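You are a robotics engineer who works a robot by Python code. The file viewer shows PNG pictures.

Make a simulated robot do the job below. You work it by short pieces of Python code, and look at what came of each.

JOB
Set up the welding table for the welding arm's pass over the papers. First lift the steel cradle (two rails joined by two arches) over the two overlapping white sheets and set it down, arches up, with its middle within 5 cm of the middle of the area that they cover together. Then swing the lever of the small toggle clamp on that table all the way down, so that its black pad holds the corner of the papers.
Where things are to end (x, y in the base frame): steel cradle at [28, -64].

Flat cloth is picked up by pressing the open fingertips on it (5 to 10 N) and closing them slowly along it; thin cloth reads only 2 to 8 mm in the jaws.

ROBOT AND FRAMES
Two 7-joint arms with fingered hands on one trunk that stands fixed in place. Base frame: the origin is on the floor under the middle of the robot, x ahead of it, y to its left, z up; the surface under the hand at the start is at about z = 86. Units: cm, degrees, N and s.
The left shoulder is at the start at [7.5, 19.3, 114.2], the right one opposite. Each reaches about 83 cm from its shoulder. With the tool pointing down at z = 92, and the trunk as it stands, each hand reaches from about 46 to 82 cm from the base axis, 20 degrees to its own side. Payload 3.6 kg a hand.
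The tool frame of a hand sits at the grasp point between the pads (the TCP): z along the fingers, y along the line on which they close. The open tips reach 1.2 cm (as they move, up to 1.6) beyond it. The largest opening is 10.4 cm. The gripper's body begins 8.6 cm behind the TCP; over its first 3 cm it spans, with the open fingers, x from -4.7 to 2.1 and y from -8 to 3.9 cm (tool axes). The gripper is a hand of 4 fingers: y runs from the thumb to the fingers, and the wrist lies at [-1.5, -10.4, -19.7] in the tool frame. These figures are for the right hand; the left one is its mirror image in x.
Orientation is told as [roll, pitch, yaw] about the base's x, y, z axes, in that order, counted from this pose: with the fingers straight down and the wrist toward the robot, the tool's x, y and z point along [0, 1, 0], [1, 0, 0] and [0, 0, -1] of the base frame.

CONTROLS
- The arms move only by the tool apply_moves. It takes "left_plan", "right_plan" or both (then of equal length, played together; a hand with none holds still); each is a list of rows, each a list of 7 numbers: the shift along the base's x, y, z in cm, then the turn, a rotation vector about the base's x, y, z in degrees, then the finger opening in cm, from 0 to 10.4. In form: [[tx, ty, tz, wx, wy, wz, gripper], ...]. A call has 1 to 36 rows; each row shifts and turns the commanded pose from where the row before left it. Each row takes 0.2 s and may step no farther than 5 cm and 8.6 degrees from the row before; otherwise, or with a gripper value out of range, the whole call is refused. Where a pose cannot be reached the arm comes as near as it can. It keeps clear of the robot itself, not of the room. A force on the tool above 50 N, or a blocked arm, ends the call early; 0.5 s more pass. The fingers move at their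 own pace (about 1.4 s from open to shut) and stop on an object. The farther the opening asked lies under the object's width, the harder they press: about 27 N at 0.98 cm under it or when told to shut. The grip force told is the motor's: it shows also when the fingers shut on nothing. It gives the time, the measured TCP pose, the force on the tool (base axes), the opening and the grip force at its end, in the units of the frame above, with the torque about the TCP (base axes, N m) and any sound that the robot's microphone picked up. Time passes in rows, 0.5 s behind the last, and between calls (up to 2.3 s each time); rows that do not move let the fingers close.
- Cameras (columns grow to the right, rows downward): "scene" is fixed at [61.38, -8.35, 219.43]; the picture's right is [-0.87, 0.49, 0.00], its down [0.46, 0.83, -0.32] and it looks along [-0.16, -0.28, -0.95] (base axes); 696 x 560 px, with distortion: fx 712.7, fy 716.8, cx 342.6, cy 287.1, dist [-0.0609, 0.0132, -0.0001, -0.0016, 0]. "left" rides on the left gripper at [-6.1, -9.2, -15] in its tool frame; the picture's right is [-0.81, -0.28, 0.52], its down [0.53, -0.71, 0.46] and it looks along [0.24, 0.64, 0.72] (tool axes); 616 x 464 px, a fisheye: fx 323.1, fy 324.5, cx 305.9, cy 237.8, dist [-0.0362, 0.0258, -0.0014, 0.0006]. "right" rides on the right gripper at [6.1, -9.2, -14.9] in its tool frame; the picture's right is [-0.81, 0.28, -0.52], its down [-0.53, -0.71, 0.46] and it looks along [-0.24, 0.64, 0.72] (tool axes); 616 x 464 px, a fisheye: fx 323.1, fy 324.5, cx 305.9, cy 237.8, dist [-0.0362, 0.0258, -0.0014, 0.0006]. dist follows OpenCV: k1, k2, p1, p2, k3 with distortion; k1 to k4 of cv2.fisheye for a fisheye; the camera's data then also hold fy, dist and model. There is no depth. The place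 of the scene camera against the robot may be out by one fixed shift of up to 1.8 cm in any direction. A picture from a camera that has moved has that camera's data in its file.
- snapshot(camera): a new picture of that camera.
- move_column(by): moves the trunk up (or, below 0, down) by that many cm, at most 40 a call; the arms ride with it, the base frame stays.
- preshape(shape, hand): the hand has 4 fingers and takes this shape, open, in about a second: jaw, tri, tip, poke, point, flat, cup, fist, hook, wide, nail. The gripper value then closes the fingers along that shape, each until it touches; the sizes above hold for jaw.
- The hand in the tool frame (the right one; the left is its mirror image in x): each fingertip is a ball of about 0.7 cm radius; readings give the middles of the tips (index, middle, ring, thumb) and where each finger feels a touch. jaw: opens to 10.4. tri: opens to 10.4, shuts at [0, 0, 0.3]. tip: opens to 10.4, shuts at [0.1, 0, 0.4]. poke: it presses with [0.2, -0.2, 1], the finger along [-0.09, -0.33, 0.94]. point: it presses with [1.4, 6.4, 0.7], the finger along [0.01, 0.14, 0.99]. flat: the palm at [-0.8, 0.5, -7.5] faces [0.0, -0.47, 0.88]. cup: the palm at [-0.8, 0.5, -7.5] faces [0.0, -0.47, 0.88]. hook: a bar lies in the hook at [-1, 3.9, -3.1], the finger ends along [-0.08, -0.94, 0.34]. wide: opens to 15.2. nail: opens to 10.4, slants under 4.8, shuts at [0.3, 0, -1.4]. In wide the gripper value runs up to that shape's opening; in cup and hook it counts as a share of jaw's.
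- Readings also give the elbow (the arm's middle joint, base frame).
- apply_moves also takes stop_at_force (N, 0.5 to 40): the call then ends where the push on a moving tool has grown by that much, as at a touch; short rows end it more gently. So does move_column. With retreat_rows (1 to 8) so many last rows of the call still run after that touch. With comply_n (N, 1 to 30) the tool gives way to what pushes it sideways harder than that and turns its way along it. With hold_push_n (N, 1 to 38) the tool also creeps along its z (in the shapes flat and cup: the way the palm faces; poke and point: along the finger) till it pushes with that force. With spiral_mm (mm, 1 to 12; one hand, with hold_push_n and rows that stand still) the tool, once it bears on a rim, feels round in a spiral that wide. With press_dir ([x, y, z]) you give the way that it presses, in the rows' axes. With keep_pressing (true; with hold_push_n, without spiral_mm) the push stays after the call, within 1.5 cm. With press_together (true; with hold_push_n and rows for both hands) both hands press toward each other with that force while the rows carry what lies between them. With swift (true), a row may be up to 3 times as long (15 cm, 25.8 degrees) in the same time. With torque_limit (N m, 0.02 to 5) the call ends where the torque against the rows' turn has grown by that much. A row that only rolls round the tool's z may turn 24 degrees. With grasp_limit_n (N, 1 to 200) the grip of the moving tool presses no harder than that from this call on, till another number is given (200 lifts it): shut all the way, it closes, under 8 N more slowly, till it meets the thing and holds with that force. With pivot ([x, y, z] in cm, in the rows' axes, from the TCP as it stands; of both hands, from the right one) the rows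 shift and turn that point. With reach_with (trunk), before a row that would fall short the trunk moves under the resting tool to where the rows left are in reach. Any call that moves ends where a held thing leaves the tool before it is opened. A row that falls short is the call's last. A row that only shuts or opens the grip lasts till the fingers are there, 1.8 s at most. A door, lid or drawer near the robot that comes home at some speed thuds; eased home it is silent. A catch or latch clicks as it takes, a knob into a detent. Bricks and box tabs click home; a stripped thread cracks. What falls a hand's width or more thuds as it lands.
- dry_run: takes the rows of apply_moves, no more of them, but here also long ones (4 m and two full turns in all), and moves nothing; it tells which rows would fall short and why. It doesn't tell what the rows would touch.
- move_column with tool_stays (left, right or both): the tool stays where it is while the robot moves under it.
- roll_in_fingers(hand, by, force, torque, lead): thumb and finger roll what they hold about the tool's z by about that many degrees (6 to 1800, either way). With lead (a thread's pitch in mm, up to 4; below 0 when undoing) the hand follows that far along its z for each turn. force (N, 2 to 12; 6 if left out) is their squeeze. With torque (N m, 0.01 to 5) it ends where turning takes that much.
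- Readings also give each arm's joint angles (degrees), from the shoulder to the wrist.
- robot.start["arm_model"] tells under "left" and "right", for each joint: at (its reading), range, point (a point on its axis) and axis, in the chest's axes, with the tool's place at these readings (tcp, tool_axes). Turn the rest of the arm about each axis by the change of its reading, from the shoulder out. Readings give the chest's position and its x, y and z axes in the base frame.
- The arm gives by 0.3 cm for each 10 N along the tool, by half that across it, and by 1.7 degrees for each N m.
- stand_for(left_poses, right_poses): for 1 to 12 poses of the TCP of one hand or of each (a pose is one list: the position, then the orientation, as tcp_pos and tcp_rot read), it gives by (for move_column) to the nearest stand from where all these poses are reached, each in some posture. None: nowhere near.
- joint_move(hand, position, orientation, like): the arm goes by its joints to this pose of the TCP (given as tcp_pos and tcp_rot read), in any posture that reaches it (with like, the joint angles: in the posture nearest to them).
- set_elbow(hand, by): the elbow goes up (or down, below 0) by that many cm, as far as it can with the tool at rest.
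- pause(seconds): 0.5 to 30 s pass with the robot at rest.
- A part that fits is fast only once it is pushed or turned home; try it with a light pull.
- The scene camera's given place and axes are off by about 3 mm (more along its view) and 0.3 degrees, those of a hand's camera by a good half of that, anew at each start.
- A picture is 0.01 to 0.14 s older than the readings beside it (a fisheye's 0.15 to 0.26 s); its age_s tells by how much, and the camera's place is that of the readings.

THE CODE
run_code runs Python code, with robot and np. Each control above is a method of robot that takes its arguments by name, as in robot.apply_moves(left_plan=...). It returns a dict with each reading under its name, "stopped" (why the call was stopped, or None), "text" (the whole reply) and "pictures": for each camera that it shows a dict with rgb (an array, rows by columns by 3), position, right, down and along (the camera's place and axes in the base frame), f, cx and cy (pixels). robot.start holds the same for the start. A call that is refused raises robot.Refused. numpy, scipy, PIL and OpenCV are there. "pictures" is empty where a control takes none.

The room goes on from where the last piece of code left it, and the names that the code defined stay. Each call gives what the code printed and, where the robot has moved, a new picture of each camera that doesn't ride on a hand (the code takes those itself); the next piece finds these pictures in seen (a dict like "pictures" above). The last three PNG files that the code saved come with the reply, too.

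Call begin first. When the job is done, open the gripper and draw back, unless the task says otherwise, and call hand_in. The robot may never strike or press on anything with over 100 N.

Request:
begin()

```text
The code runs in /workdir/runs/start0.
clock: 0.0
left_tcp_pos: [41.9, -3.21, 116.12]
left_tcp_rot: [0.0, 0.0, 0.0]
left_contact_force: [0.2, 0.7, 0.0]
left_moment: [0.03, -0.01, 0.02]
left_gripper_width: 10.37
left_grasp_force: 0.1
left_shape: jaw
left_fingertips: [[-0.64, 5.81, 0.25], [1.11, 5.92, 0.38], [2.84, 6.01, 0.03], [0.03, -5.92, 0.25]]
left_joint angles: [138.1, 14.7, -64.6, 111.8, 79.3, -115.2, 90.7]
left_elbow: [36.55, 24.76, 124.65]
right_tcp_pos: [37.51, -44.33, 110.09]
right_tcp_rot: [0.1, 0.0, 0.0]
right_contact_force: [0.0, 0.5, 0.3]
right_moment: [0.0, 0.0, 0.01]
right_gripper_width: 10.37
right_grasp_force: 0.1
right_shape: jaw
right_fingertips: [[0.57, 5.86, 0.25], [-1.13, 5.9, 0.42], [-2.8, 5.92, 0.01], [0.01, -5.92, 0.15]]
right_joint angles: [20.4, 75.5, 56.1, 116.3, 84.8, -102.0, 14.4]
right_elbow: [8.24, -49.94, 108.47]
trunk travel left (down, up): [-37.5, 16.1]
chest position: [5.82, -0.03, 115.15]
chest axes: [[0.8653, 0.0, -0.5013], [0.0, 1.0, 0.0], [0.5013, 0.0, 0.8653]]
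at 0 s; pictures: scene
```

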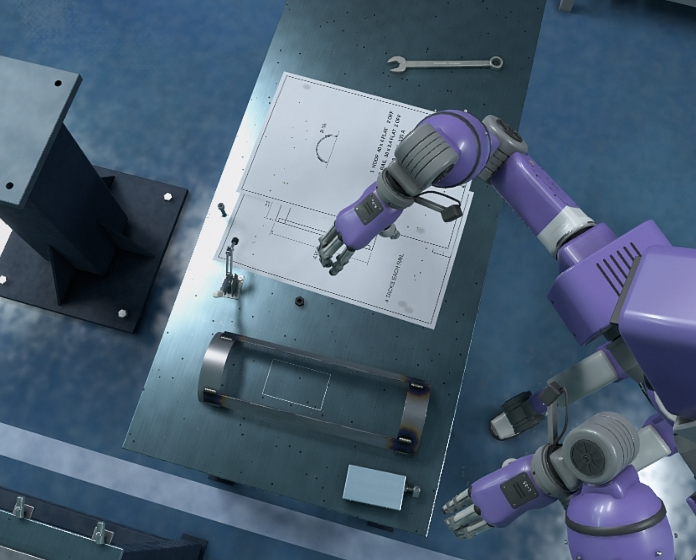

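```python
import numpy as np, cv2
from PIL import Image
def show(d, skip=('pictures','text')):
    for k,v in d.items():
        if k not in skip: print(k, ':', v)
show(robot.start)
print(robot.start['pictures'].keys())
for k,p in robot.start['pictures'].items():
    print(k,{a:b for a,b in p.items() if a!='rgb'})
for c in ['left','right']:
    r=robot.snapshot(camera=c)
    p=r['pictures'][c]
    print({a:b for a,b in p.items() if a!='rgb'})
    Image.fromarray(p['rgb']).save(f'{c}.png')
p=robot.start['pictures']['scene']
Image.fromarray(p['rgb']).resize((1392,1120),Image.LANCZOS).save('scene.png')
```

```text
stopped : None
clock : 0.0
left_tcp_pos : [41.9, -3.21, 116.12]
left_tcp_rot : [0.0, 0.0, 0.0]
left_contact_force : [0.2, 0.7, 0.0]
left_moment : [0.03, -0.01, 0.02]
left_gripper_width : 10.37
left_grasp_force : 0.1
left_shape : jaw
left_fingertips : [[-0.64, 5.81, 0.25], [1.11, 5.92, 0.38], [2.84, 6.01, 0.03], [0.03, -5.92, 0.25]]
left_joint angles : [138.1, 14.7, -64.6, 111.8, 79.3, -115.2, 90.7]
left_elbow : [36.55, 24.76, 124.65]
right_tcp_pos : [37.51, -44.33, 110.09]
right_tcp_rot : [0.1, 0.0, 0.0]
right_contact_force : [0.0, 0.5, 0.3]
right_moment : [0.0, 0.0, 0.01]
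right_gripper_width : 10.37
right_grasp_force : 0.1
right_shape : jaw
right_fingertips : [[0.57, 5.86, 0.25], [-1.13, 5.9, 0.42], [-2.8, 5.92, 0.01], [0.01, -5.92, 0.15]]
right_joint angles : [20.4, 75.5, 56.1, 116.3, 84.8, -102.0, 14.4]
right_elbow : [8.24, -49.94, 108.47]
trunk travel left (down, up) : [-37.5, 16.1]
chest position : [5.82, -0.03, 115.15]
chest axes : [[0.8653, 0.0, -0.5013], [0.0, 1.0, 0.0], [0.5013, 0.0, 0.8653]]
arm_model : {'left': {'at': [138.15, 14.72, -64.57, 111.81, 79.33, -115.17, 90.66], 'range': [[-66.0, 170.0], [-23.0, 147.0], [-147.0, 147.0], [2.0, 144.0], [-164.0, 164.0], [-115.0, 115.0], [-172.0, 172.0]], 'point': [[2.0, 12.46, 0.0], [2.0, 19.26, 0.0], [8.04, 21.64, 6.74], [21.65, 24.64, 23.81], [19.58, 16.04, 27.7], [11.85, -1.69, 30.78], [16.92, -1.68, 28.64]], 'axis': [[0.0, -1.0, 0.0], [-0.7448, 0.0, 0.6672], [-0.6453, -0.2542, -0.7204], [0.7455, -0.4154, -0.5213], [0.3945, 0.9053, -0.1572], [-0.3898, 0.01, -0.9208], [-0.9209, -0.0007, 0.3899]], 'slides': [False, False, False, False, False, False, False], 'tcp': [30.77, -3.18, 18.94], 'tool_axes': [[-0.0012, 1.0, -0.001], [0.8656, 0.0016, 0.5008], [0.5008, -0.0003, -0.8656]]}, 'right': {'at': [20.42, 75.48, 56.12, 116.34, 84.75, -101.96, 14.37], 'range': [[-66.0, 170.0], [-23.0, 147.0], [-147.0, 147.0], [2.0, 144.0], [-164.0, 164.0], [-115.0, 115.0], [-172.0, 172.0]], 'point': [[2.0, -12.46, 0.0], [2.0, -19.26, 0.0], [2.82, -28.32, -2.2], [5.44, -50.07, -4.57], [7.62, -50.63, 4.83], [11.11, -45.88, 23.5], [16.17, -45.88, 21.36]], 'axis': [[0.0, -1.0, 0.0], [-0.9372, 0.0, -0.3489], [0.0875, -0.968, -0.235], [-0.9663, -0.1398, 0.216], [0.178, 0.2428, 0.9536], [0.0966, -0.9687, 0.2287], [0.9211, 0.0, -0.3893]], 'slides': [False, False, False, False, False, False, False], 'tcp': [30.03, -44.38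, 11.67], 'tool_axes': [[0.0, 1.0, 0.0], [0.8653, 0.0, 0.5013], [0.5013, 0.0, -0.8653]]}}
dict_keys(['scene', 'right', 'left'])
scene {'position': array([ 61.38,  -8.35, 219.43]), 'right': array([-0.8727,  0.4883,  0.    ]), 'down': array([ 0.4625,  0.8265, -0.321 ]), 'along': array([-0.1567, -0.2801, -0.9471]), 'f': 712.7, 'cx': 342.6, 'cy': 287.1, 'fy': 716.8, 'dist': array([-0.0609,  0.0132, -0.0001, -0.0016,  0.    ]), 'model': 'radial', 'age_s': 0.05}
right {'position': array([ 28.45, -38.19, 125.21]), 'right': array([ 0.2754, -0.8094,  0.5187]), 'down': array([-0.713 , -0.5339, -0.4546]), 'along': array([ 0.6448, -0.2446, -0.7241]), 'f': 323.1, 'cx': 305.9, 'cy': 237.8, 'fy': 324.5, 'dist': array([-0.0362,  0.0258, -0.0014,  0.0006]), 'model': 'fisheye', 'age_s': 0.242}
left {'position': array([ 32.72,  -9.32, 131.1 ]), 'right': array([-0.2718, -0.812 , -0.5165]), 'down': array([-0.7153,  0.5295, -0.4561]), 'along': array([ 0.6439,  0.2455, -0.7247]), 'f': 323.1, 'cx': 305.9, 'cy': 237.8, 'fy': 324.5, 'dist': array([-0.0362,  0.0258, -0.0014,  0.0006]), 'model': 'fisheye', 'age_s': 0.244}
{'position': array([ 32.72,  -9.32, 131.1 ]), 'right': array([-0.2718, -0.812 , -0.5165]), 'down': array([-0.7153,  0.5295, -0.4561]), 'along': array([ 0.6439,  0.2455, -0.7247]), 'f': 323.1, 'cx': 305.9, 'cy': 237.8, 'fy': 324.5, 'dist': array([-0.0362,  0.0258, -0.0014,  0.0006]), 'model': 'fisheye', 'age_s': 0.244}
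{'position': array([ 28.45, -38.19, 125.21]), 'right': array([ 0.2754, -0.8094,  0.5187]), 'down': array([-0.713 , -0.5339, -0.4546]), 'along': array([ 0.6448, -0.2446, -0.7241]), 'f': 323.1, 'cx': 305.9, 'cy': 237.8, 'fy': 324.5, 'dist': array([-0.0362,  0.0258, -0.0014,  0.0006]), 'model': 'fisheye', 'age_s': 0.242}
at 0 s; pictures: left.png, right.png, scene.png
```

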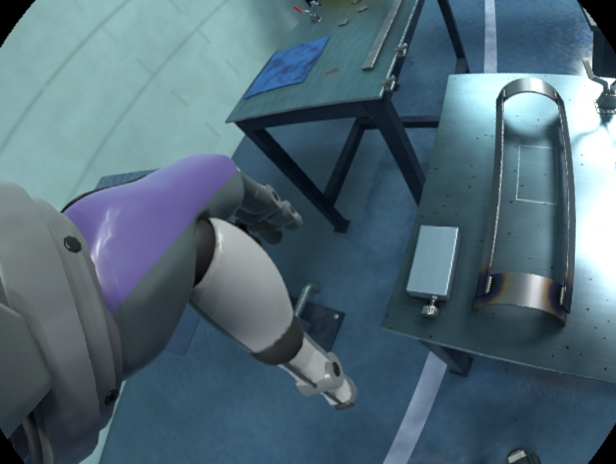

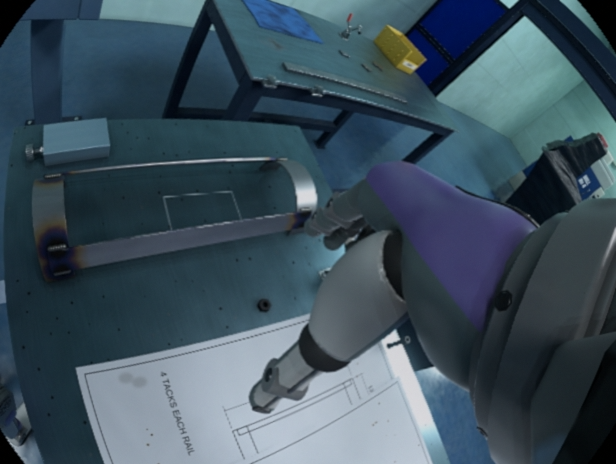

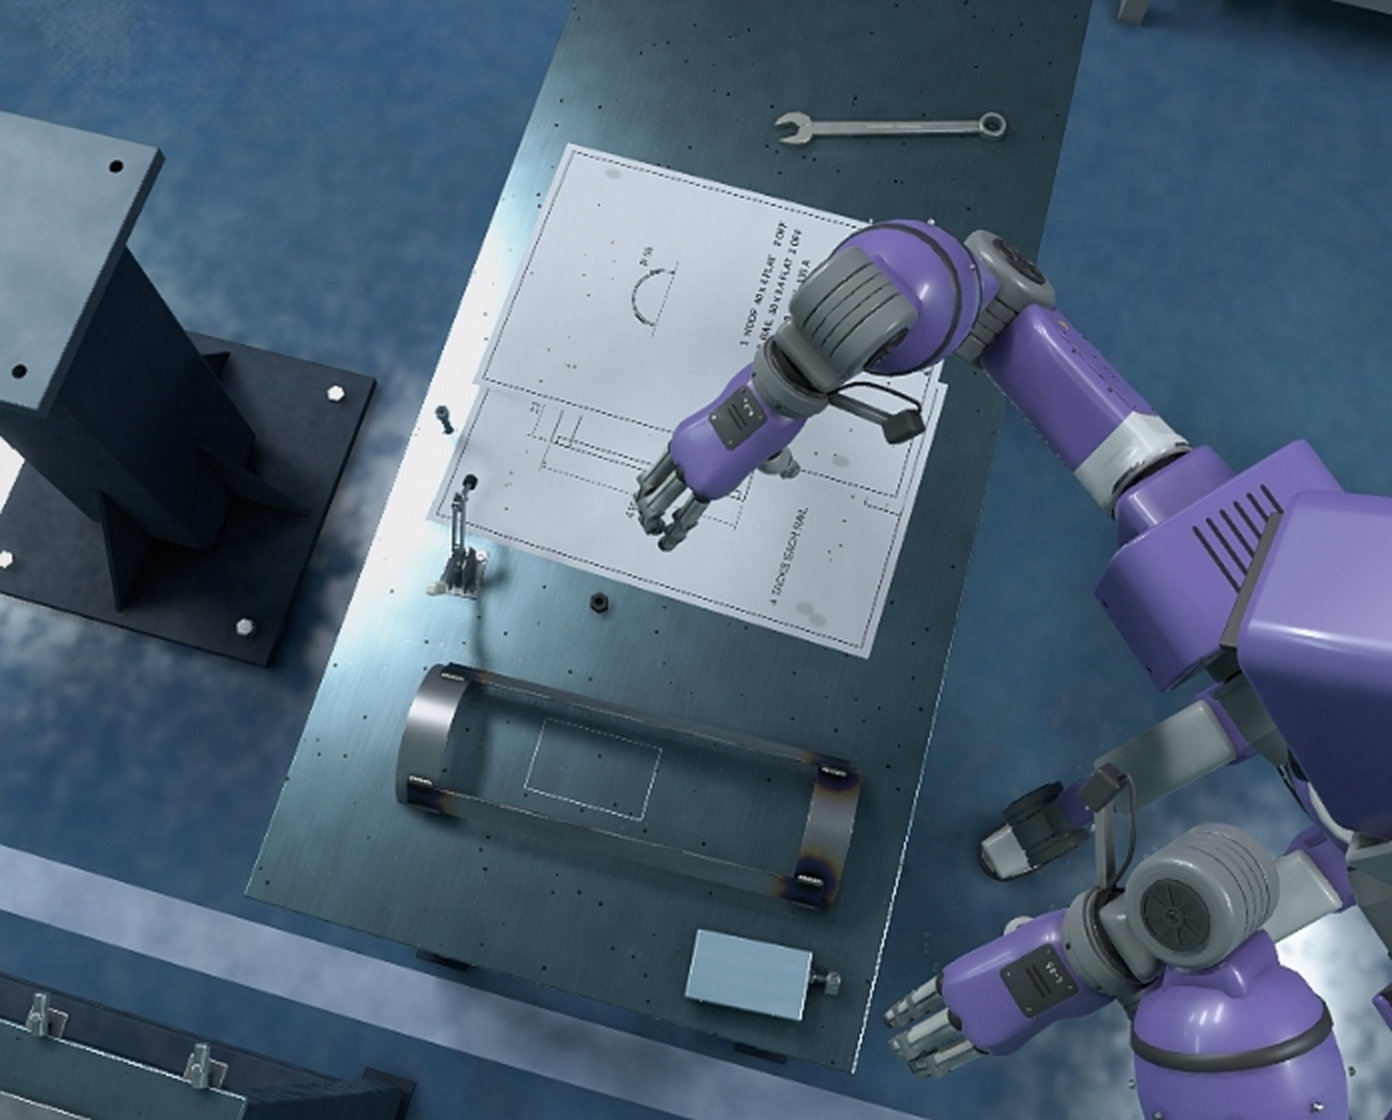

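```python
from scipy.spatial.transform import Rotation as Rot
def K(p): return np.array([[p['f'],0,p['cx']],[0,p['fy'],p['cy']],[0,0,1.]])
def Rcam(p): return np.array([p['right'],p['down'],p['along']],float).T
def ray(p,uv):
    uv=np.array(uv,float).reshape(-1,1,2)
    if p['model']=='fisheye':
        n=cv2.fisheye.undistortPoints(uv,K(p),np.array(p['dist'],float))
    else:
        n=cv2.undistortPoints(uv,K(p),np.array(p['dist'],float))
    n=n.reshape(-1,2)
    d=np.c_[n,np.ones(len(n))]@Rcam(p).T
    return d/np.linalg.norm(d,axis=1)[:,None]
def onz(p,uv,z):
    d=ray(p,uv); o=np.array(p['position'],float)
    t=(z-o[2])/d[:,2]
    r=o+d*t[:,None]
    return r[0] if np.ndim(uv)==1 else r
def proj(p,X):
    X=np.array(X,float); one=X.ndim==1
    Xc=(X.reshape(-1,3)-np.array(p['position']))@Rcam(p)
    if p['model']=='fisheye':
        r=np.hypot(Xc[:,0],Xc[:,1]); th=np.arctan2(r,Xc[:,2]); k=p['dist']
        td=th*(1+k[0]*th**2+k[1]*th**4+k[2]*th**6+k[3]*th**8)
        s=td/np.maximum(r,1e-9)
        uv=np.c_[p['f']*Xc[:,0]*s+p['cx'],p['fy']*Xc[:,1]*s+p['cy']]
    else:
        uv=cv2.projectPoints(Xc,np.zeros(3),np.zeros(3),K(p),np.array(p['dist'],float))[0].reshape(-1,2)
    return uv[0] if one else uv
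def tri(obs):
    A=np.zeros((3,3)); b=np.zeros(3); L=[]
    for p,uv in obs:
        d=ray(p,uv)[0]; o=np.array(p['position'],float)
        M=np.eye(3)-np.outer(d,d); A+=M; b+=M@o; L.append((M,o))
    X=np.linalg.solve(A,b)
    return X,[round(float(np.linalg.norm(M@(X-o))),2) for M,o in L]
def crop(p,box,s,name,grid=20,pts=None,gamma=1.0):
    x0,y0,x1,y1=box
    a=p['rgb'][y0:y1,x0:x1]
    if gamma!=1: a=(255*(a/255.)**gamma).astype(np.uint8)
    im=cv2.resize(np.ascontiguousarray(a),None,fx=s,fy=s,interpolation=cv2.INTER_CUBIC)
    if grid:
        for x in range((x0//grid+1)*grid,x1,grid):
            X=int((x-x0+.5)*s); cv2.line(im,(X,0),(X,8),(255,255,0),1); cv2.putText(im,str(x),(X-12,20),0,0.4,(255,255,0),1)
        for y in range((y0//grid+1)*grid,y1,grid):
            Y=int((y-y0+.5)*s); cv2.line(im,(0,Y),(8,Y),(255,255,0),1); cv2.putText(im,str(y),(10,Y+4),0,0.4,(255,255,0),1)
    if pts is not None:
        for u,v in pts:
            cv2.circle(im,(int((u-x0+.5)*s),int((v-y0+.5)*s)),2,(255,0,0),-1)
    Image.fromarray(im).save(name)
np.set_printoptions(precision=2,suppress=True,linewidth=150)
S0=robot.start['pictures']['scene']; L0=robot.start['pictures']['left']; R0=robot.start['pictures']['right']
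for n,uv in dict(pA=(284,72),pB=(214,259),pC=(434,328),pD=(473,192),pE=(237,190),tab1=(122,446),tab2=(427,536),clamp=(231,290),nut=(299,301),bolt=(222,209),c1=(217,333),c2=(199,399),c3=(413,452),c4=(429,384),box=(374,487),wr1=(396,64),wr2=(496,62)).items():
    print(n,onz(S0,uv,86))
crop(S0,(190,190,310,320),8,'a.png',10)
crop(S0,(180,310,450,480),5,'b.png',20)
crop(R0,(10,120,350,320),4,'c.png',20,gamma=0.7)
```

```text
pA [ 26.19 -97.77  86.  ]
pB [ 58.92 -65.57  86.  ]
pC [ 27.88 -31.86  86.  ]
pD [  5.52 -52.68  86.  ]
pE [ 48.09 -76.98  86.  ]
tab1 [ 90.02 -40.78  86.  ]
tab2 [48.89  0.19 86.  ]
clamp [ 58.84 -58.05  86.  ]
nut [ 48.18 -49.49  86.  ]
bolt [ 52.71 -74.63  86.  ]
c1 [ 65.1  -51.54  86.  ]
c2 [ 73.7 -41.7  86. ]
c3 [ 43.54 -13.66  86.  ]
c4 [ 34.42 -23.    86.  ]
box [ 52.91 -11.79  86.  ]
wr1 [  3.45 -87.49  86.  ]
wr2 [-16.45 -77.15  86.  ]
at 0 s; pictures: a.png, b.png, c.png
```

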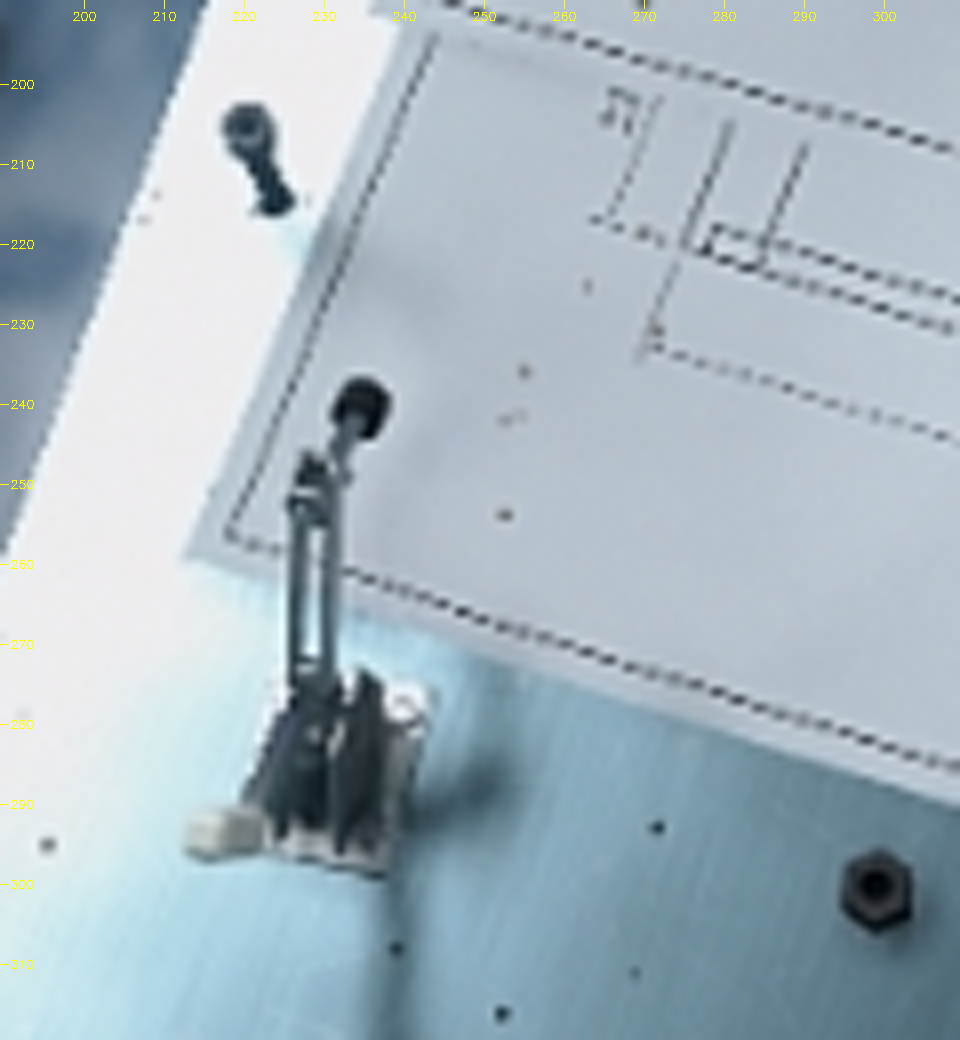

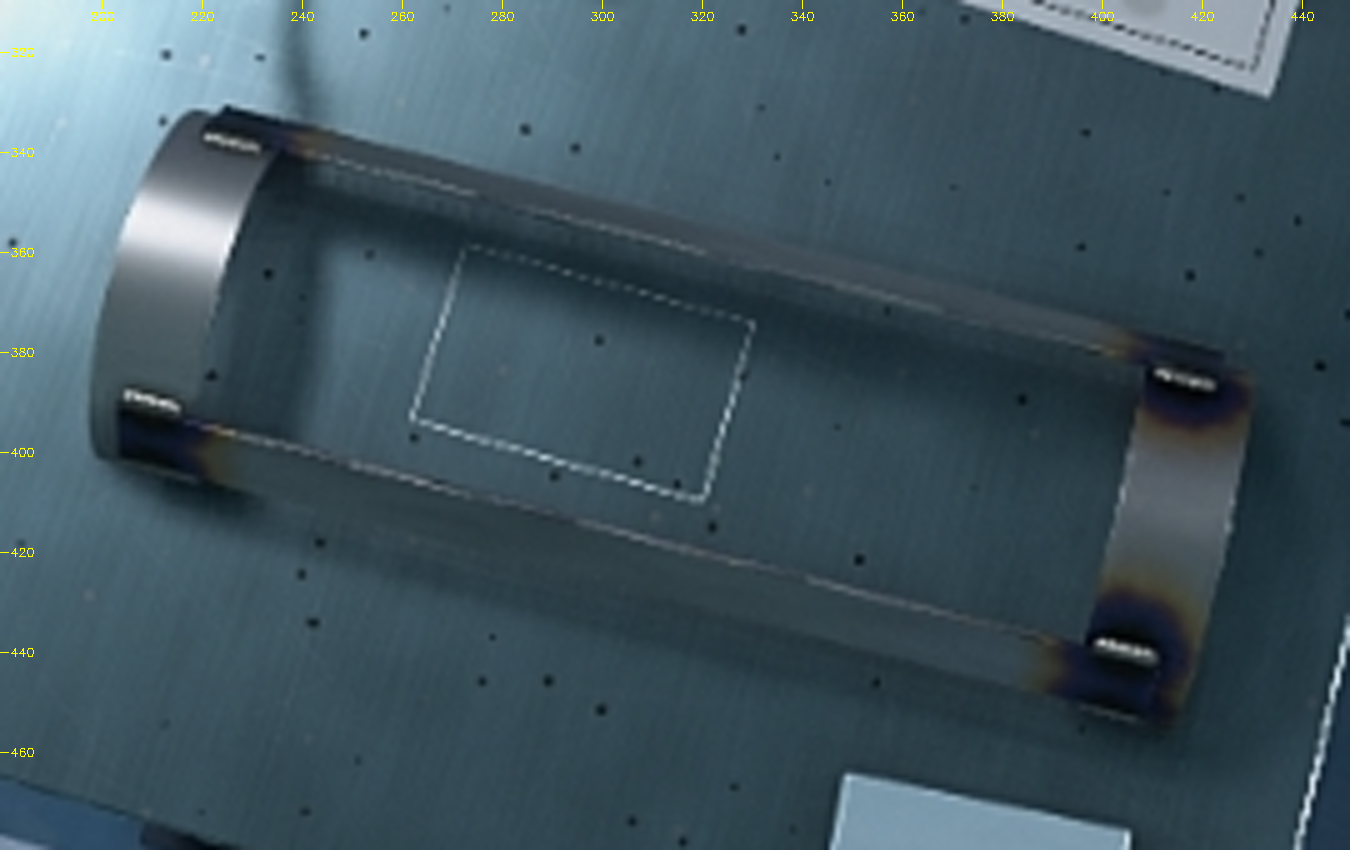

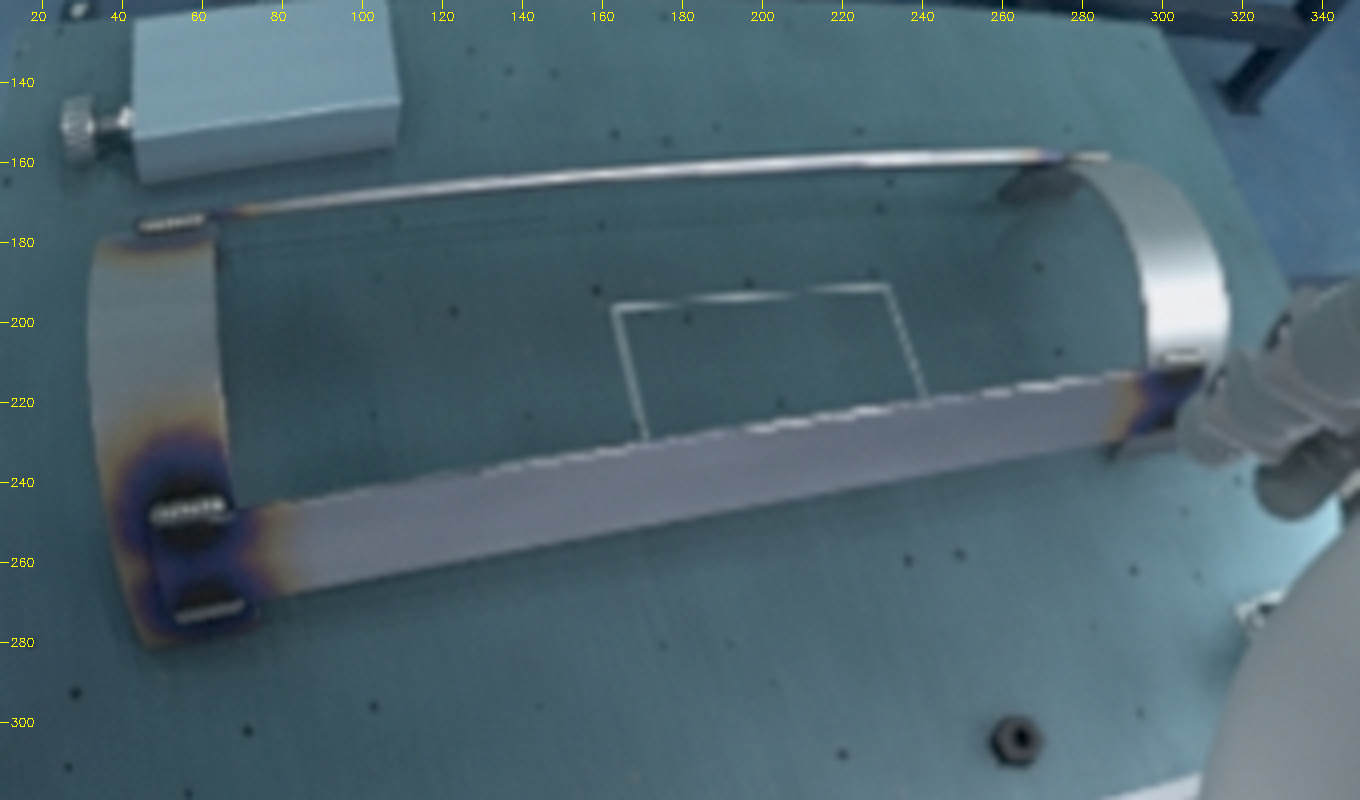

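```python
crop(L0,(440,60,616,340),5,'a.png',20)
for n,a,b in [('W1',(416.5,385.5),(56.5,246.5)),('W2',(404.5,439),(52.5,175)),('W3',(226,338),(305,208.5)),('W4',(210,390),(281,158.5)),('sq1',(320.5,409.3),(163,196.3)),('sq2',(262,393),(231,191.3)),('nut',(299,300),(264.5,304)),('pC',(433.7,328.7),(76,367))]:
    print(n,tri([(S0,a),(R0,b)]))
crop(S0,(280,90,440,200),8,'b.png',20)
```

```text
W1 (array([ 37.73, -23.41,  91.18]), [0.16, 0.16])
W2 (array([ 44.49, -16.26,  91.03]), [0.16, 0.16])
W3 (array([ 63.91, -48.06,  91.02]), [0.17, 0.17])
W4 (array([ 70.75, -40.82,  90.91]), [0.16, 0.16])
sq1 (array([ 54.65, -28.84,  86.22]), [0.0, 0.0])
sq2 (array([ 62.79, -36.88,  86.05]), [0.05, 0.05])
nut (array([ 48.2 , -49.09,  87.22]), [0.19, 0.19])
pC (array([ 28.42, -31.76,  86.89]), [0.24, 0.24])
at 0 s; pictures: a.png, b.png
```

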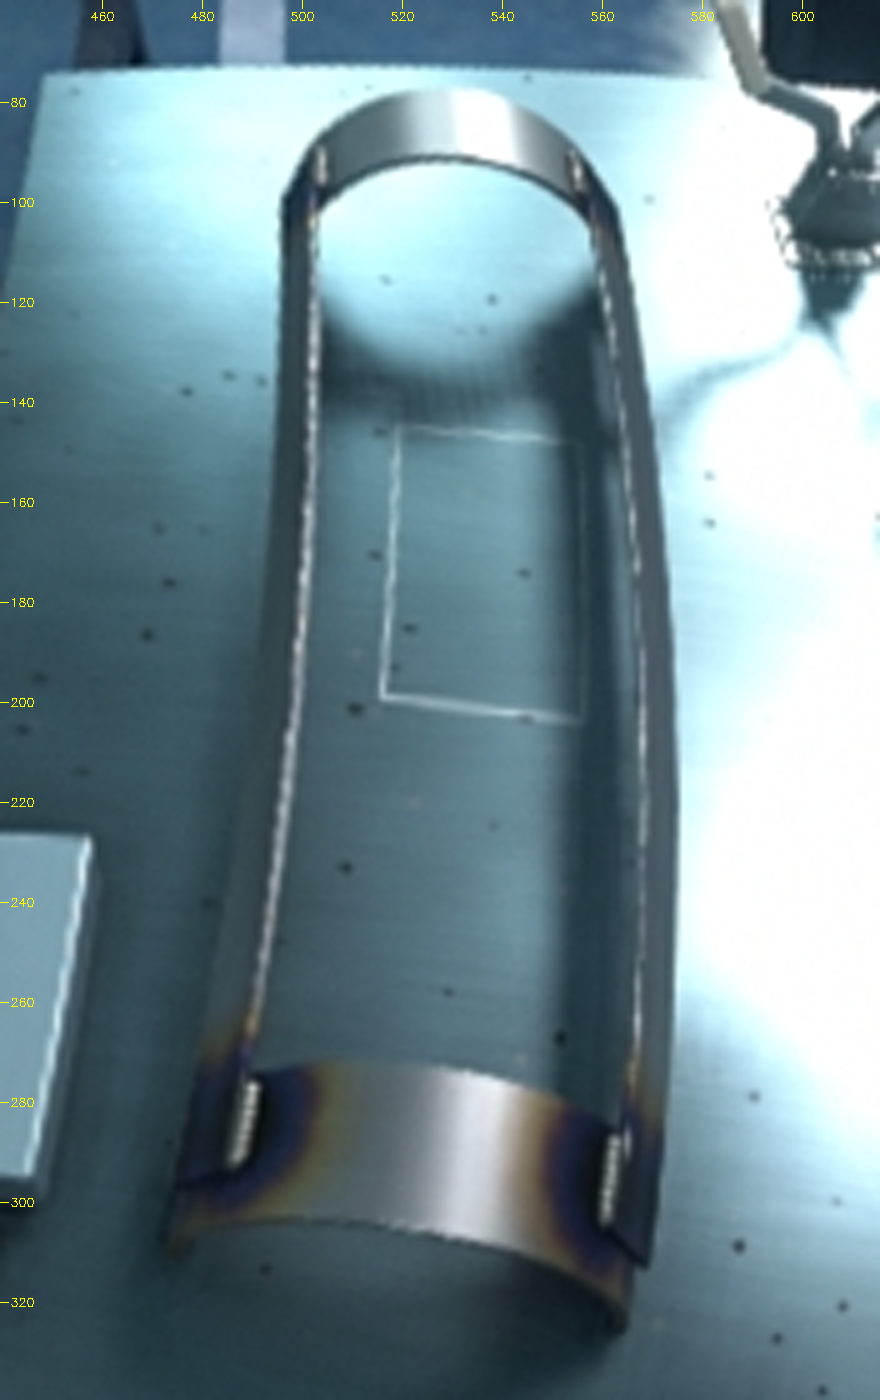

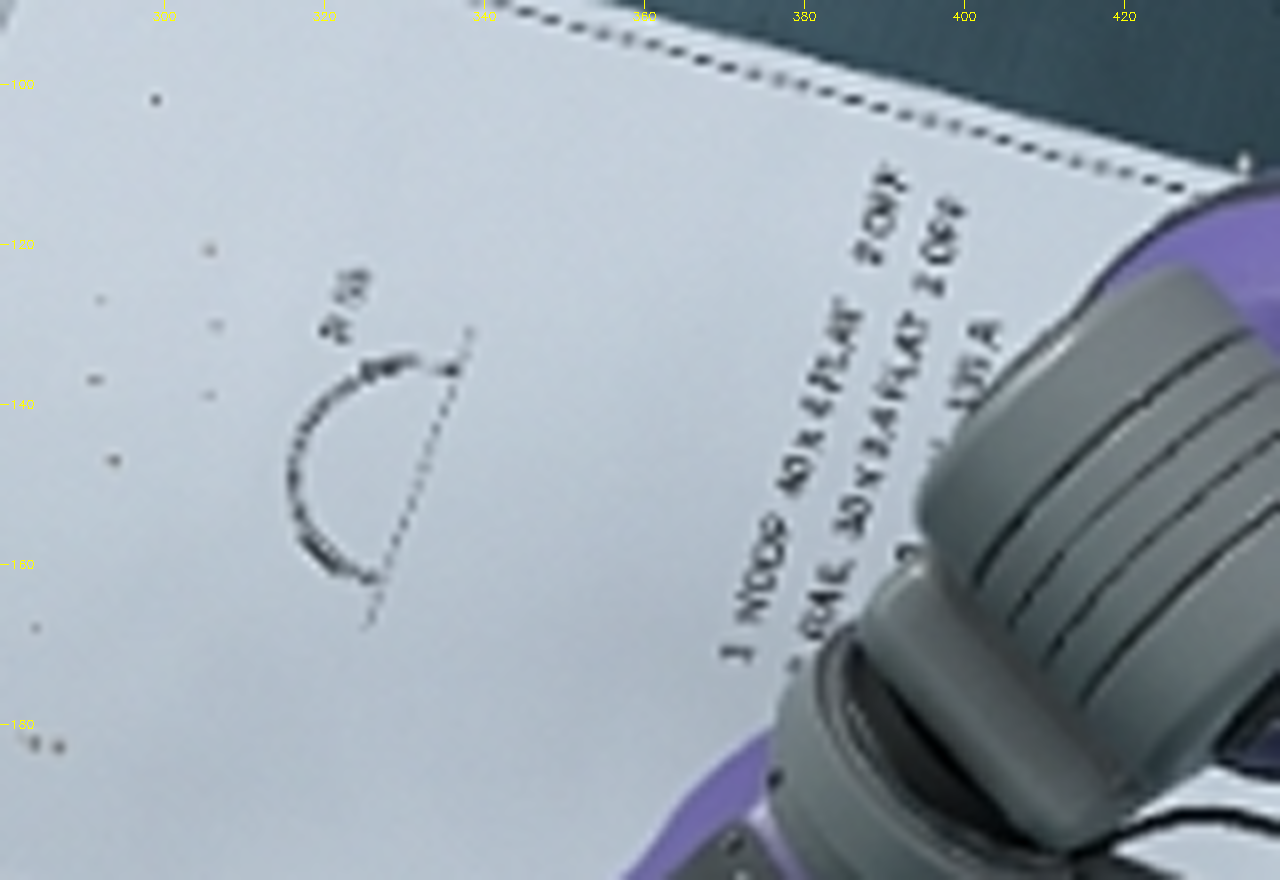

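```python
obs={'W1':[(416.5,385.5),(56.5,246.5),(561.5,295)],'W2':[(404.5,439),(52.5,175),(488.3,284)],'W3':[(226,338),(305,208.5),(555,94)],'W4':[(210,390),(281,158.5),(503.7,92.5)],'sq1':[(320.5,409.3),(163,196.3),(516.3,198.7)],'sq2':[(262,393),(231,191.3),(519.3,145)]}
W={}
for n,(a,b,c) in obs.items():
    X,e=tri([(R0,b),(L0,c)]); X3,e3=tri([(S0,a),(R0,b),(L0,c)])
    W[n]=X3
    print(n,X,e,X3,e3,onz(S0,a,X[2])-X)
C=sum(W[k] for k in ['W1','W2','W3','W4'])/4
u=(W['W3']+W['W4']-W['W1']-W['W2']);u[2]=0;Lw=np.linalg.norm(u)/2;u/=np.linalg.norm(u);v=np.array([-u[1],u[0],0])
print(C,u,np.degrees(np.arctan2(u[1],u[0])),Lw,(W['W2']-W['W1'])@v,(W['W4']-W['W3'])@v)
for nm,ob in dict(lowW1=[(R0,(61.5,272)),(S0,(417,379))],railend_low=[(R0,(52.5,275)),(L0,(569,313))],foot=[(R0,(46,281)),(L0,(564,326))]).items():
    X,e=tri(ob); print(nm,X,e,(X-C)@u,(X-C)@v)
```

```text
W1 [ 38.14 -23.4   90.87] [0.2, 0.2] [ 37.92 -23.37  91.23] [0.32, 0.17, 0.37] [-0.6   0.06 -0.  ]
W2 [ 45.03 -16.14  90.69] [0.24, 0.24] [ 44.7  -16.2   91.16] [0.31, 0.23, 0.42] [-0.7  -0.03  0.  ]
W3 [ 64.12 -47.97  91.13] [0.27, 0.27] [ 63.99 -47.99  91.25] [0.19, 0.29, 0.29] [-0.21 -0.24 -0.  ]
W4 [ 70.86 -40.74  91.21] [0.36, 0.36] [ 70.78 -40.77  91.28] [0.11, 0.37, 0.36] [-0.11 -0.16  0.  ]
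sq1 [ 55.11 -28.84  86.07] [0.3, 0.3] [ 54.81 -28.8   86.46] [0.15, 0.27, 0.39] [-0.47 -0.02 -0.  ]
sq2 [ 63.22 -36.9   86.01] [0.32, 0.32] [ 62.9  -36.82  86.35] [0.11, 0.3, 0.38] [-0.42 -0.04  0.  ]
[ 54.35 -32.09  91.23] [ 0.73 -0.69  0.  ] -43.32587312321226 35.84408679790676 9.868398683153638 9.914940354155458
lowW1 [ 36.45 -24.73  88.29] [0.13, 0.13] -18.065345139902384 -6.9257740143033075
railend_low [ 35.92 -23.96  87.83] [0.25, 0.25] -18.979335367347954 -6.730310633587526
foot [ 35.1  -23.    85.96] [0.2, 0.2] -20.235517251996498 -6.592237565817619
at 0 s; pictures: none, as the robot has not moved
```

```python
r=robot.preshape(shape='wide',hand='right'); print(r['text'])
for yaw in [46.7,-133.3]:
    print(yaw, robot.stand_for(right_poses=[[54.4,-32,87,0,0,yaw],[54.4,-32,100,0,0,yaw]]))
    print(yaw, robot.stand_for(right_poses=[[28,-64,87,0,0,yaw],[28,-64,100,0,0,yaw]]))
print(robot.stand_for(left_poses=[[14.9,-51.6,92,0,0,-43.3]]))
print(robot.stand_for(left_poses=[[28,-46,92,0,0,-90]]))
d=robot.dry_run(right_plan=[[16.9,12.3,0,0,0,46.7,15],[0,0,-23,0,0,0,15],[0,0,14,0,0,0,15],[-26.4,-32,0,0,0,0,15],[0,0,-14,0,0,0,15]])
print(d['text'])
```

```text
clock: 0.9
left_tcp_pos: [41.9, -3.2, 116.12]
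left_tcp_rot: [0.0, 0.0, 0.0]
left_contact_force: [0.0, -0.4, 0.2]
left_moment: [0.0, 0.0, 0.02]
left_gripper_width: 10.37
left_grasp_force: 0.1
left_shape: jaw
left_fingertips: [[-0.64, 5.81, 0.25], [1.11, 5.92, 0.38], [2.84, 6.01, 0.03], [0.03, -5.92, 0.25]]
left_joint angles: [138.1, 14.7, -64.6, 111.8, 79.3, -115.2, 90.7]
left_elbow: [36.1, 24.7, 124.9]
right_tcp_pos: [37.51, -44.33, 110.1]
right_tcp_rot: [0.1, 0.0, 0.0]
right_contact_force: [0.0, -0.3, -0.2]
right_moment: [0.01, 0.02, 0.02]
right_gripper_width: 14.87
right_grasp_force: 0.1
right_shape: wide
right_fingertips: [[0.65, 8.12, -1.36], [-1.12, 8.12, -1.28], [-2.68, 7.97, -1.4], [-0.07, -8.31, -1.43]]
right_joint angles: [20.4, 75.5, 56.1, 116.3, 84.8, -102.0, 14.4]
right_elbow: [8.24, -49.94, 108.47]
trunk travel left (down, up): [-37.5, 16.1]
chest position: [5.82, -0.03, 115.15]
chest axes: [[0.8653, 0.0, -0.5013], [0.0, 1.0, 0.0], [0.5013, 0.0, 0.8653]]
46.7 {'stopped': None, 'text': 'by: 0.0', 'by': 0.0, 'pictures': {}}
46.7 {'stopped': None, 'text': 'by: 0.0', 'by': 0.0, 'pictures': {}}
-133.3 {'stopped': None, 'text': 'by: -10.0', 'by': -10.0, 'pictures': {}}
-133.3 {'stopped': None, 'text': 'by: 0.0', 'by': 0.0, 'pictures': {}}
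{'stopped': None, 'text': 'by: None', 'by': None, 'pictures': {}}
{'stopped': None, 'text': 'by: None', 'by': None, 'pictures': {}}
every row is in reach
right fingertips at the last pose, as now bent (base frame): [[33.3, -57.7, 88.6], [34.5, -58.9, 88.4], [35.6, -60.2, 88.6], [22.5, -70.2, 88.6]]
at 1 s; pictures: scene
```

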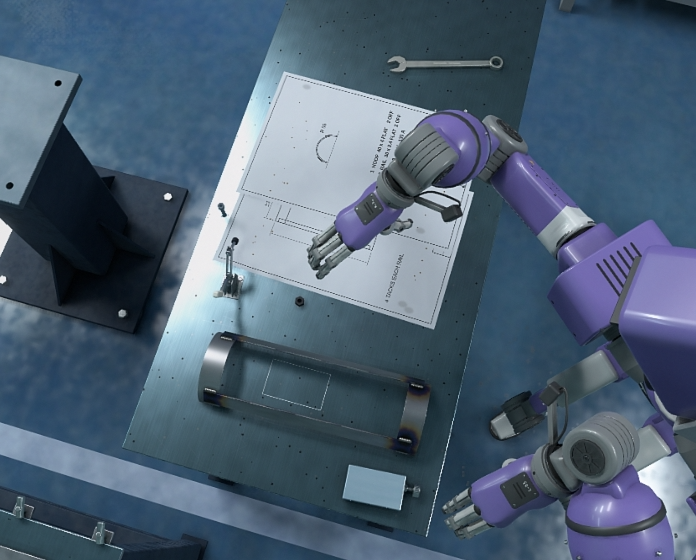

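```python
R_ref=np.array([[0,1,0],[1,0,0],[0,0,-1.]]).T
def Rof(rpy): return Rot.from_euler('xyz',rpy,degrees=True)
def toolR(rpy): return Rof(rpy).as_matrix()@R_ref
state={}
def upd(r):
    for k,vv in r.items():
        if k not in('pictures','text'): state[k]=vv
    return r
upd(r)
grip={'left':10.4,'right':15.2}
def brief(r,h='right'):
    print('t',r.get('clock'),'stop',r.get('stopped'),'pos',r[h+'_tcp_pos'],'rot',r[h+'_tcp_rot'],'F',r[h+'_contact_force'],'M',r[h+'_moment'],'w',r[h+'_gripper_width'],'gf',r[h+'_grasp_force'])
    extra=[k for k in r if k not in robot.start and k not in('text','pictures')]
    for k in extra: print('   ',k,r[k])
def rows_to(h,pos=None,rot=None,g=None,step=3.0,astep=6.0,n=None,ease=False):
    p0=np.array(state[h+'_tcp_pos']); r0=Rof(state[h+'_tcp_rot'])
    dp=np.zeros(3) if pos is None else np.array(pos,float)-p0
    dw=np.zeros(3) if rot is None else (Rof(rot)*r0.inv()).as_rotvec(degrees=True)
    if n is None:
        n=max(1,int(np.ceil((1.57 if ease else 1)*max(np.linalg.norm(dp)/step,np.linalg.norm(dw)/astep))))
    s=np.linspace(0,1,n+1)
    if ease: s=(1-np.cos(np.pi*s))/2
    g=grip[h] if g is None else g
    return [list(map(float,np.r_[dp*d,dw*d,g])) for d in np.diff(s)]
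def go(h,pos=None,rot=None,g=None,step=3.0,astep=6.0,n=None,ease=False,check=True,**kw):
    rows=rows_to(h,pos,rot,g,step,astep,n,ease)
    if g is not None: grip[h]=g
    for i in range(0,len(rows),36):
        if check:
            d=robot.dry_run(**{h+'_plan':rows[i:i+36]})
            if 'every row is in reach' not in d['text']:
                print('DRY:',d['text']); return None
        r=upd(robot.apply_moves(**{h+'_plan':rows[i:i+36]},**kw))
        brief(r,h)
        if r['stopped']: break
    return r
def snap(c,name=None,s=2,gamma=1.0):
    p=robot.snapshot(camera=c)['pictures'][c]
    if name: crop(p,(0,0,p['rgb'].shape[1],p['rgb'].shape[0]),s,name,50,gamma=gamma)
    return p
r=go('right',[54.4,-32,110],[0,0,46.7],ease=True)
print(r['text'])
L1=snap('left','a.png'); R1=snap('right','b.png',gamma=0.8)
```

```text
t 3.9 stop None pos [54.56, -32.13, 109.97] rot [-0.3, 0.1, 46.7] F [0.1, -0.4, -0.8] M [-0.01, 0.01, 0.0] w 15.19 gf 0.1
    right joints allow a turn about the tool's z of [150.0, -70.0]
clock: 3.9
left_tcp_pos: [41.88, -3.21, 116.13]
left_tcp_rot: [0.0, 0.0, 0.0]
left_contact_force: [0.3, -0.1, 0.2]
left_moment: [0.04, 0.01, -0.01]
left_gripper_width: 10.37
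left_grasp_force: 0.0
left_shape: jaw
left_fingertips: [[-0.64, 5.81, 0.25], [1.11, 5.92, 0.38], [2.84, 6.01, 0.03], [0.03, -5.92, 0.25]]
left_joint angles: [138.2, 14.7, -64.6, 111.8, 79.3, -115.2, 90.7]
left_elbow: [36.44, 24.47, 124.95]
right_tcp_pos: [54.56, -32.13, 109.97]
right_tcp_rot: [-0.3, 0.1, 46.7]
right_contact_force: [0.1, -0.4, -0.8]
right_moment: [-0.01, 0.01, 0.0]
right_gripper_width: 15.19
right_grasp_force: 0.1
right_shape: wide
right_fingertips: [[0.58, 8.29, -1.54], [-1.06, 8.28, -1.37], [-2.82, 8.41, -1.66], [0.08, -8.39, -1.44]]
right_joint angles: [-9.4, 119.7, 46.2, 83.5, 132.5, -63.8, -35.8]
right_elbow: [20.01, -45.07, 126.21]
right joints allow a turn about the tool's z of: [150.0, -70.0]
trunk travel left (down, up): [-37.5, 16.1]
chest position: [5.81, -0.04, 115.15]
chest axes: [[0.8654, 0.0, -0.5011], [0.0, 1.0, 0.0001], [0.5011, 0.0, 0.8654]]
at 4 s; pictures: scene, a.png, b.png
```

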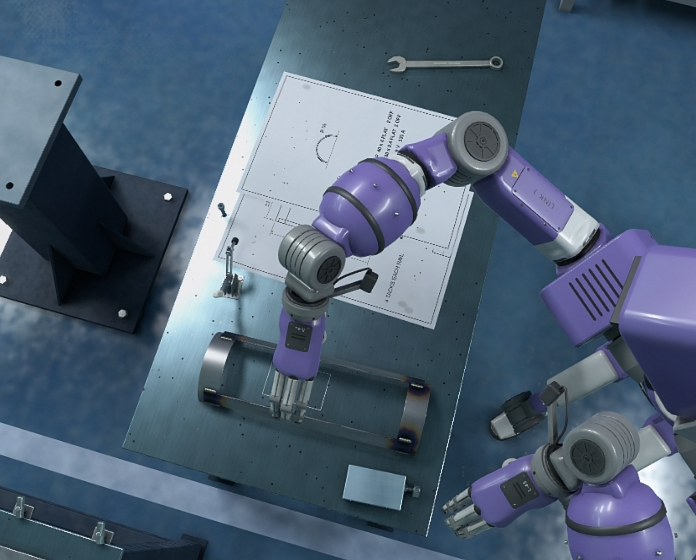

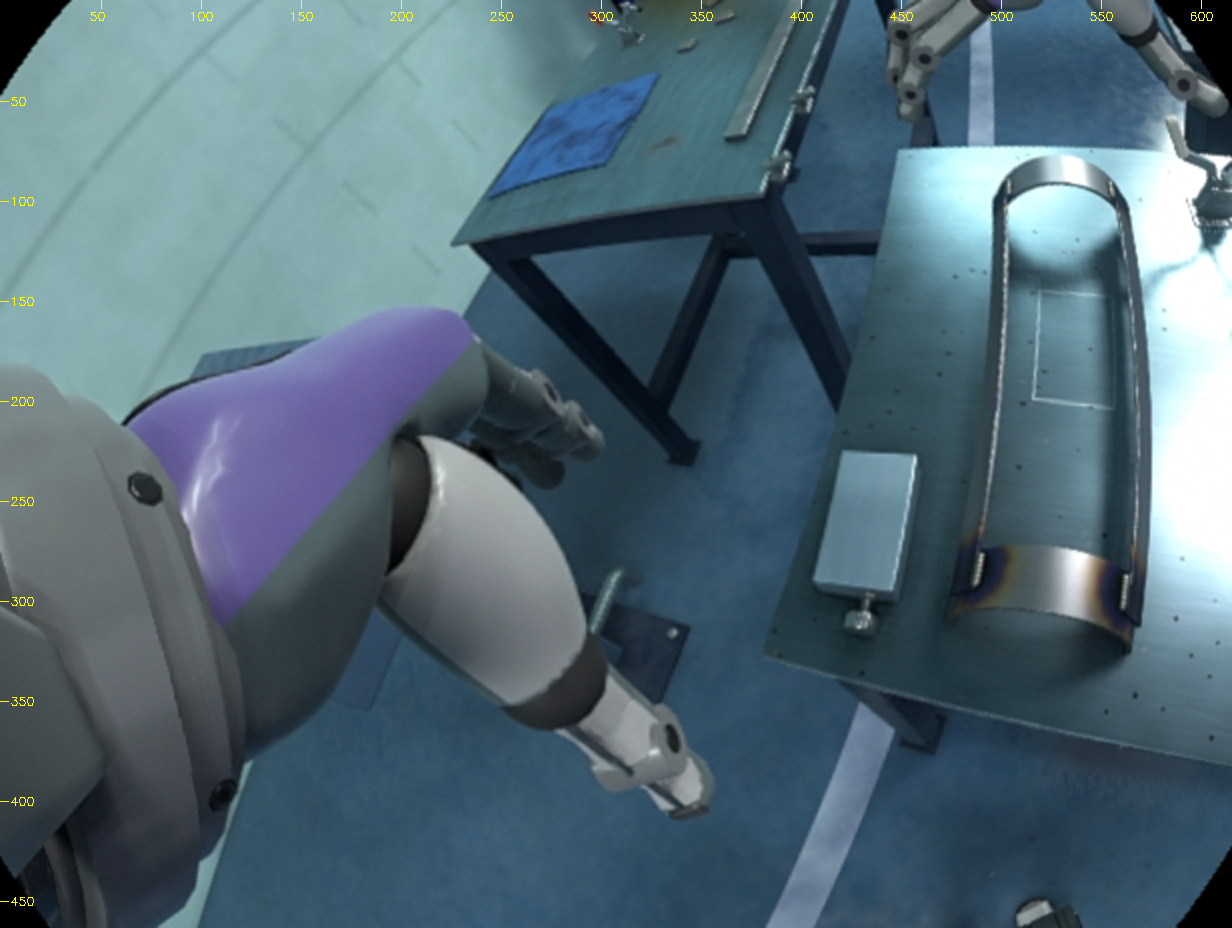

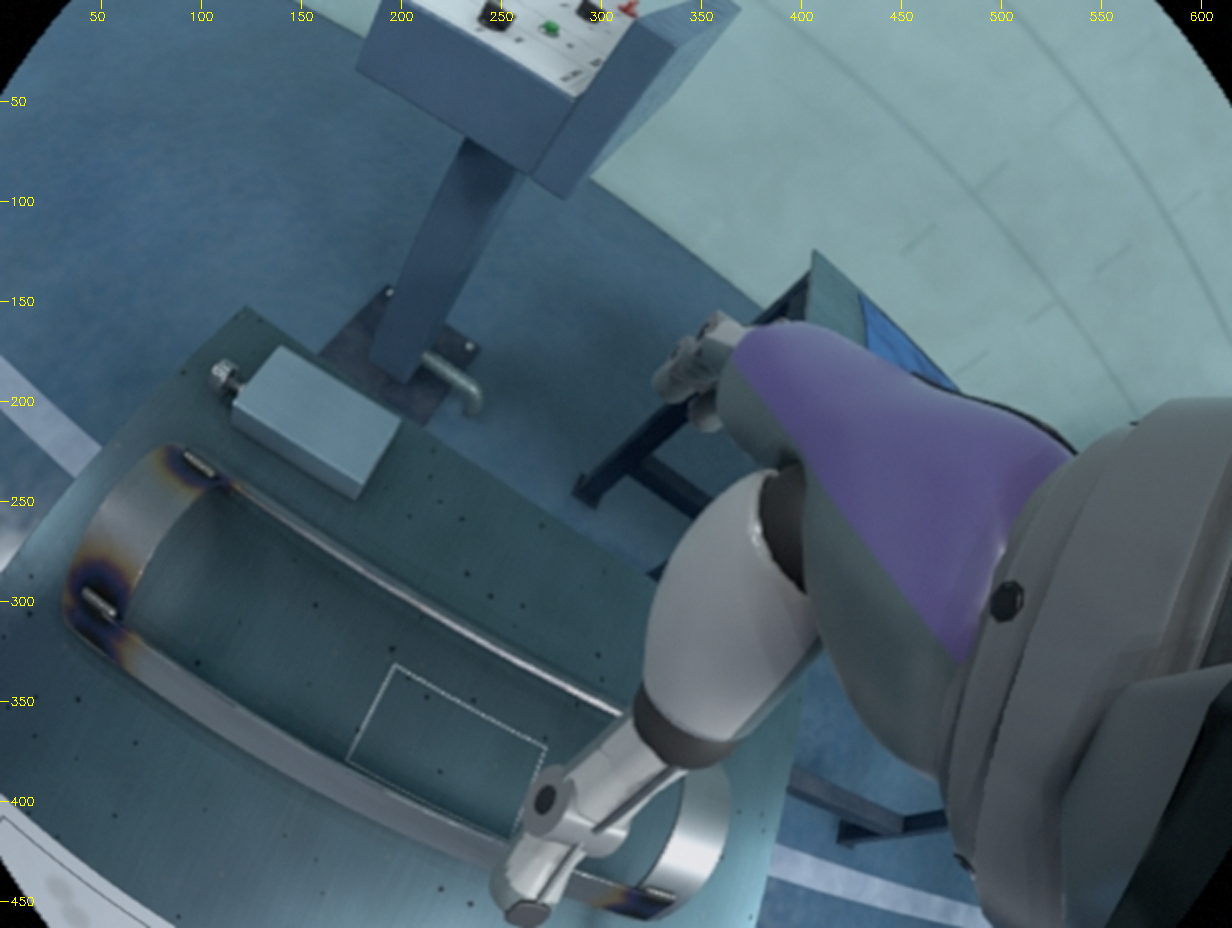

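```python
r=go('right',[54.4,-32,98],[0,0,46.7],ease=True)
r=go('left',[39,-5,106],[0,0,-30],ease=True)
L2=snap('left','a.png')
print(L2['position'])
```

```text
t 5.7 stop None pos [54.28, -32.05, 98.26] rot [0.2, 0.2, 46.7] F [-0.1, -0.5, 0.2] M [-0.01, 0.01, 0.03] w 15.19 gf 0.0
    right joints allow a turn about the tool's z of [180.0, -90.0]
t 7.7 stop None pos [38.94, -4.93, 105.98] rot [-0.2, -0.1, -29.7] F [-0.4, 0.1, 0.9] M [0.02, 0.04, 0.0] w 10.37 gf 0.1
    left joints allow a turn about the tool's z of [220.0, -130.0]
[ 28.04  -5.69 120.82]
at 8 s; pictures: scene, a.png
```

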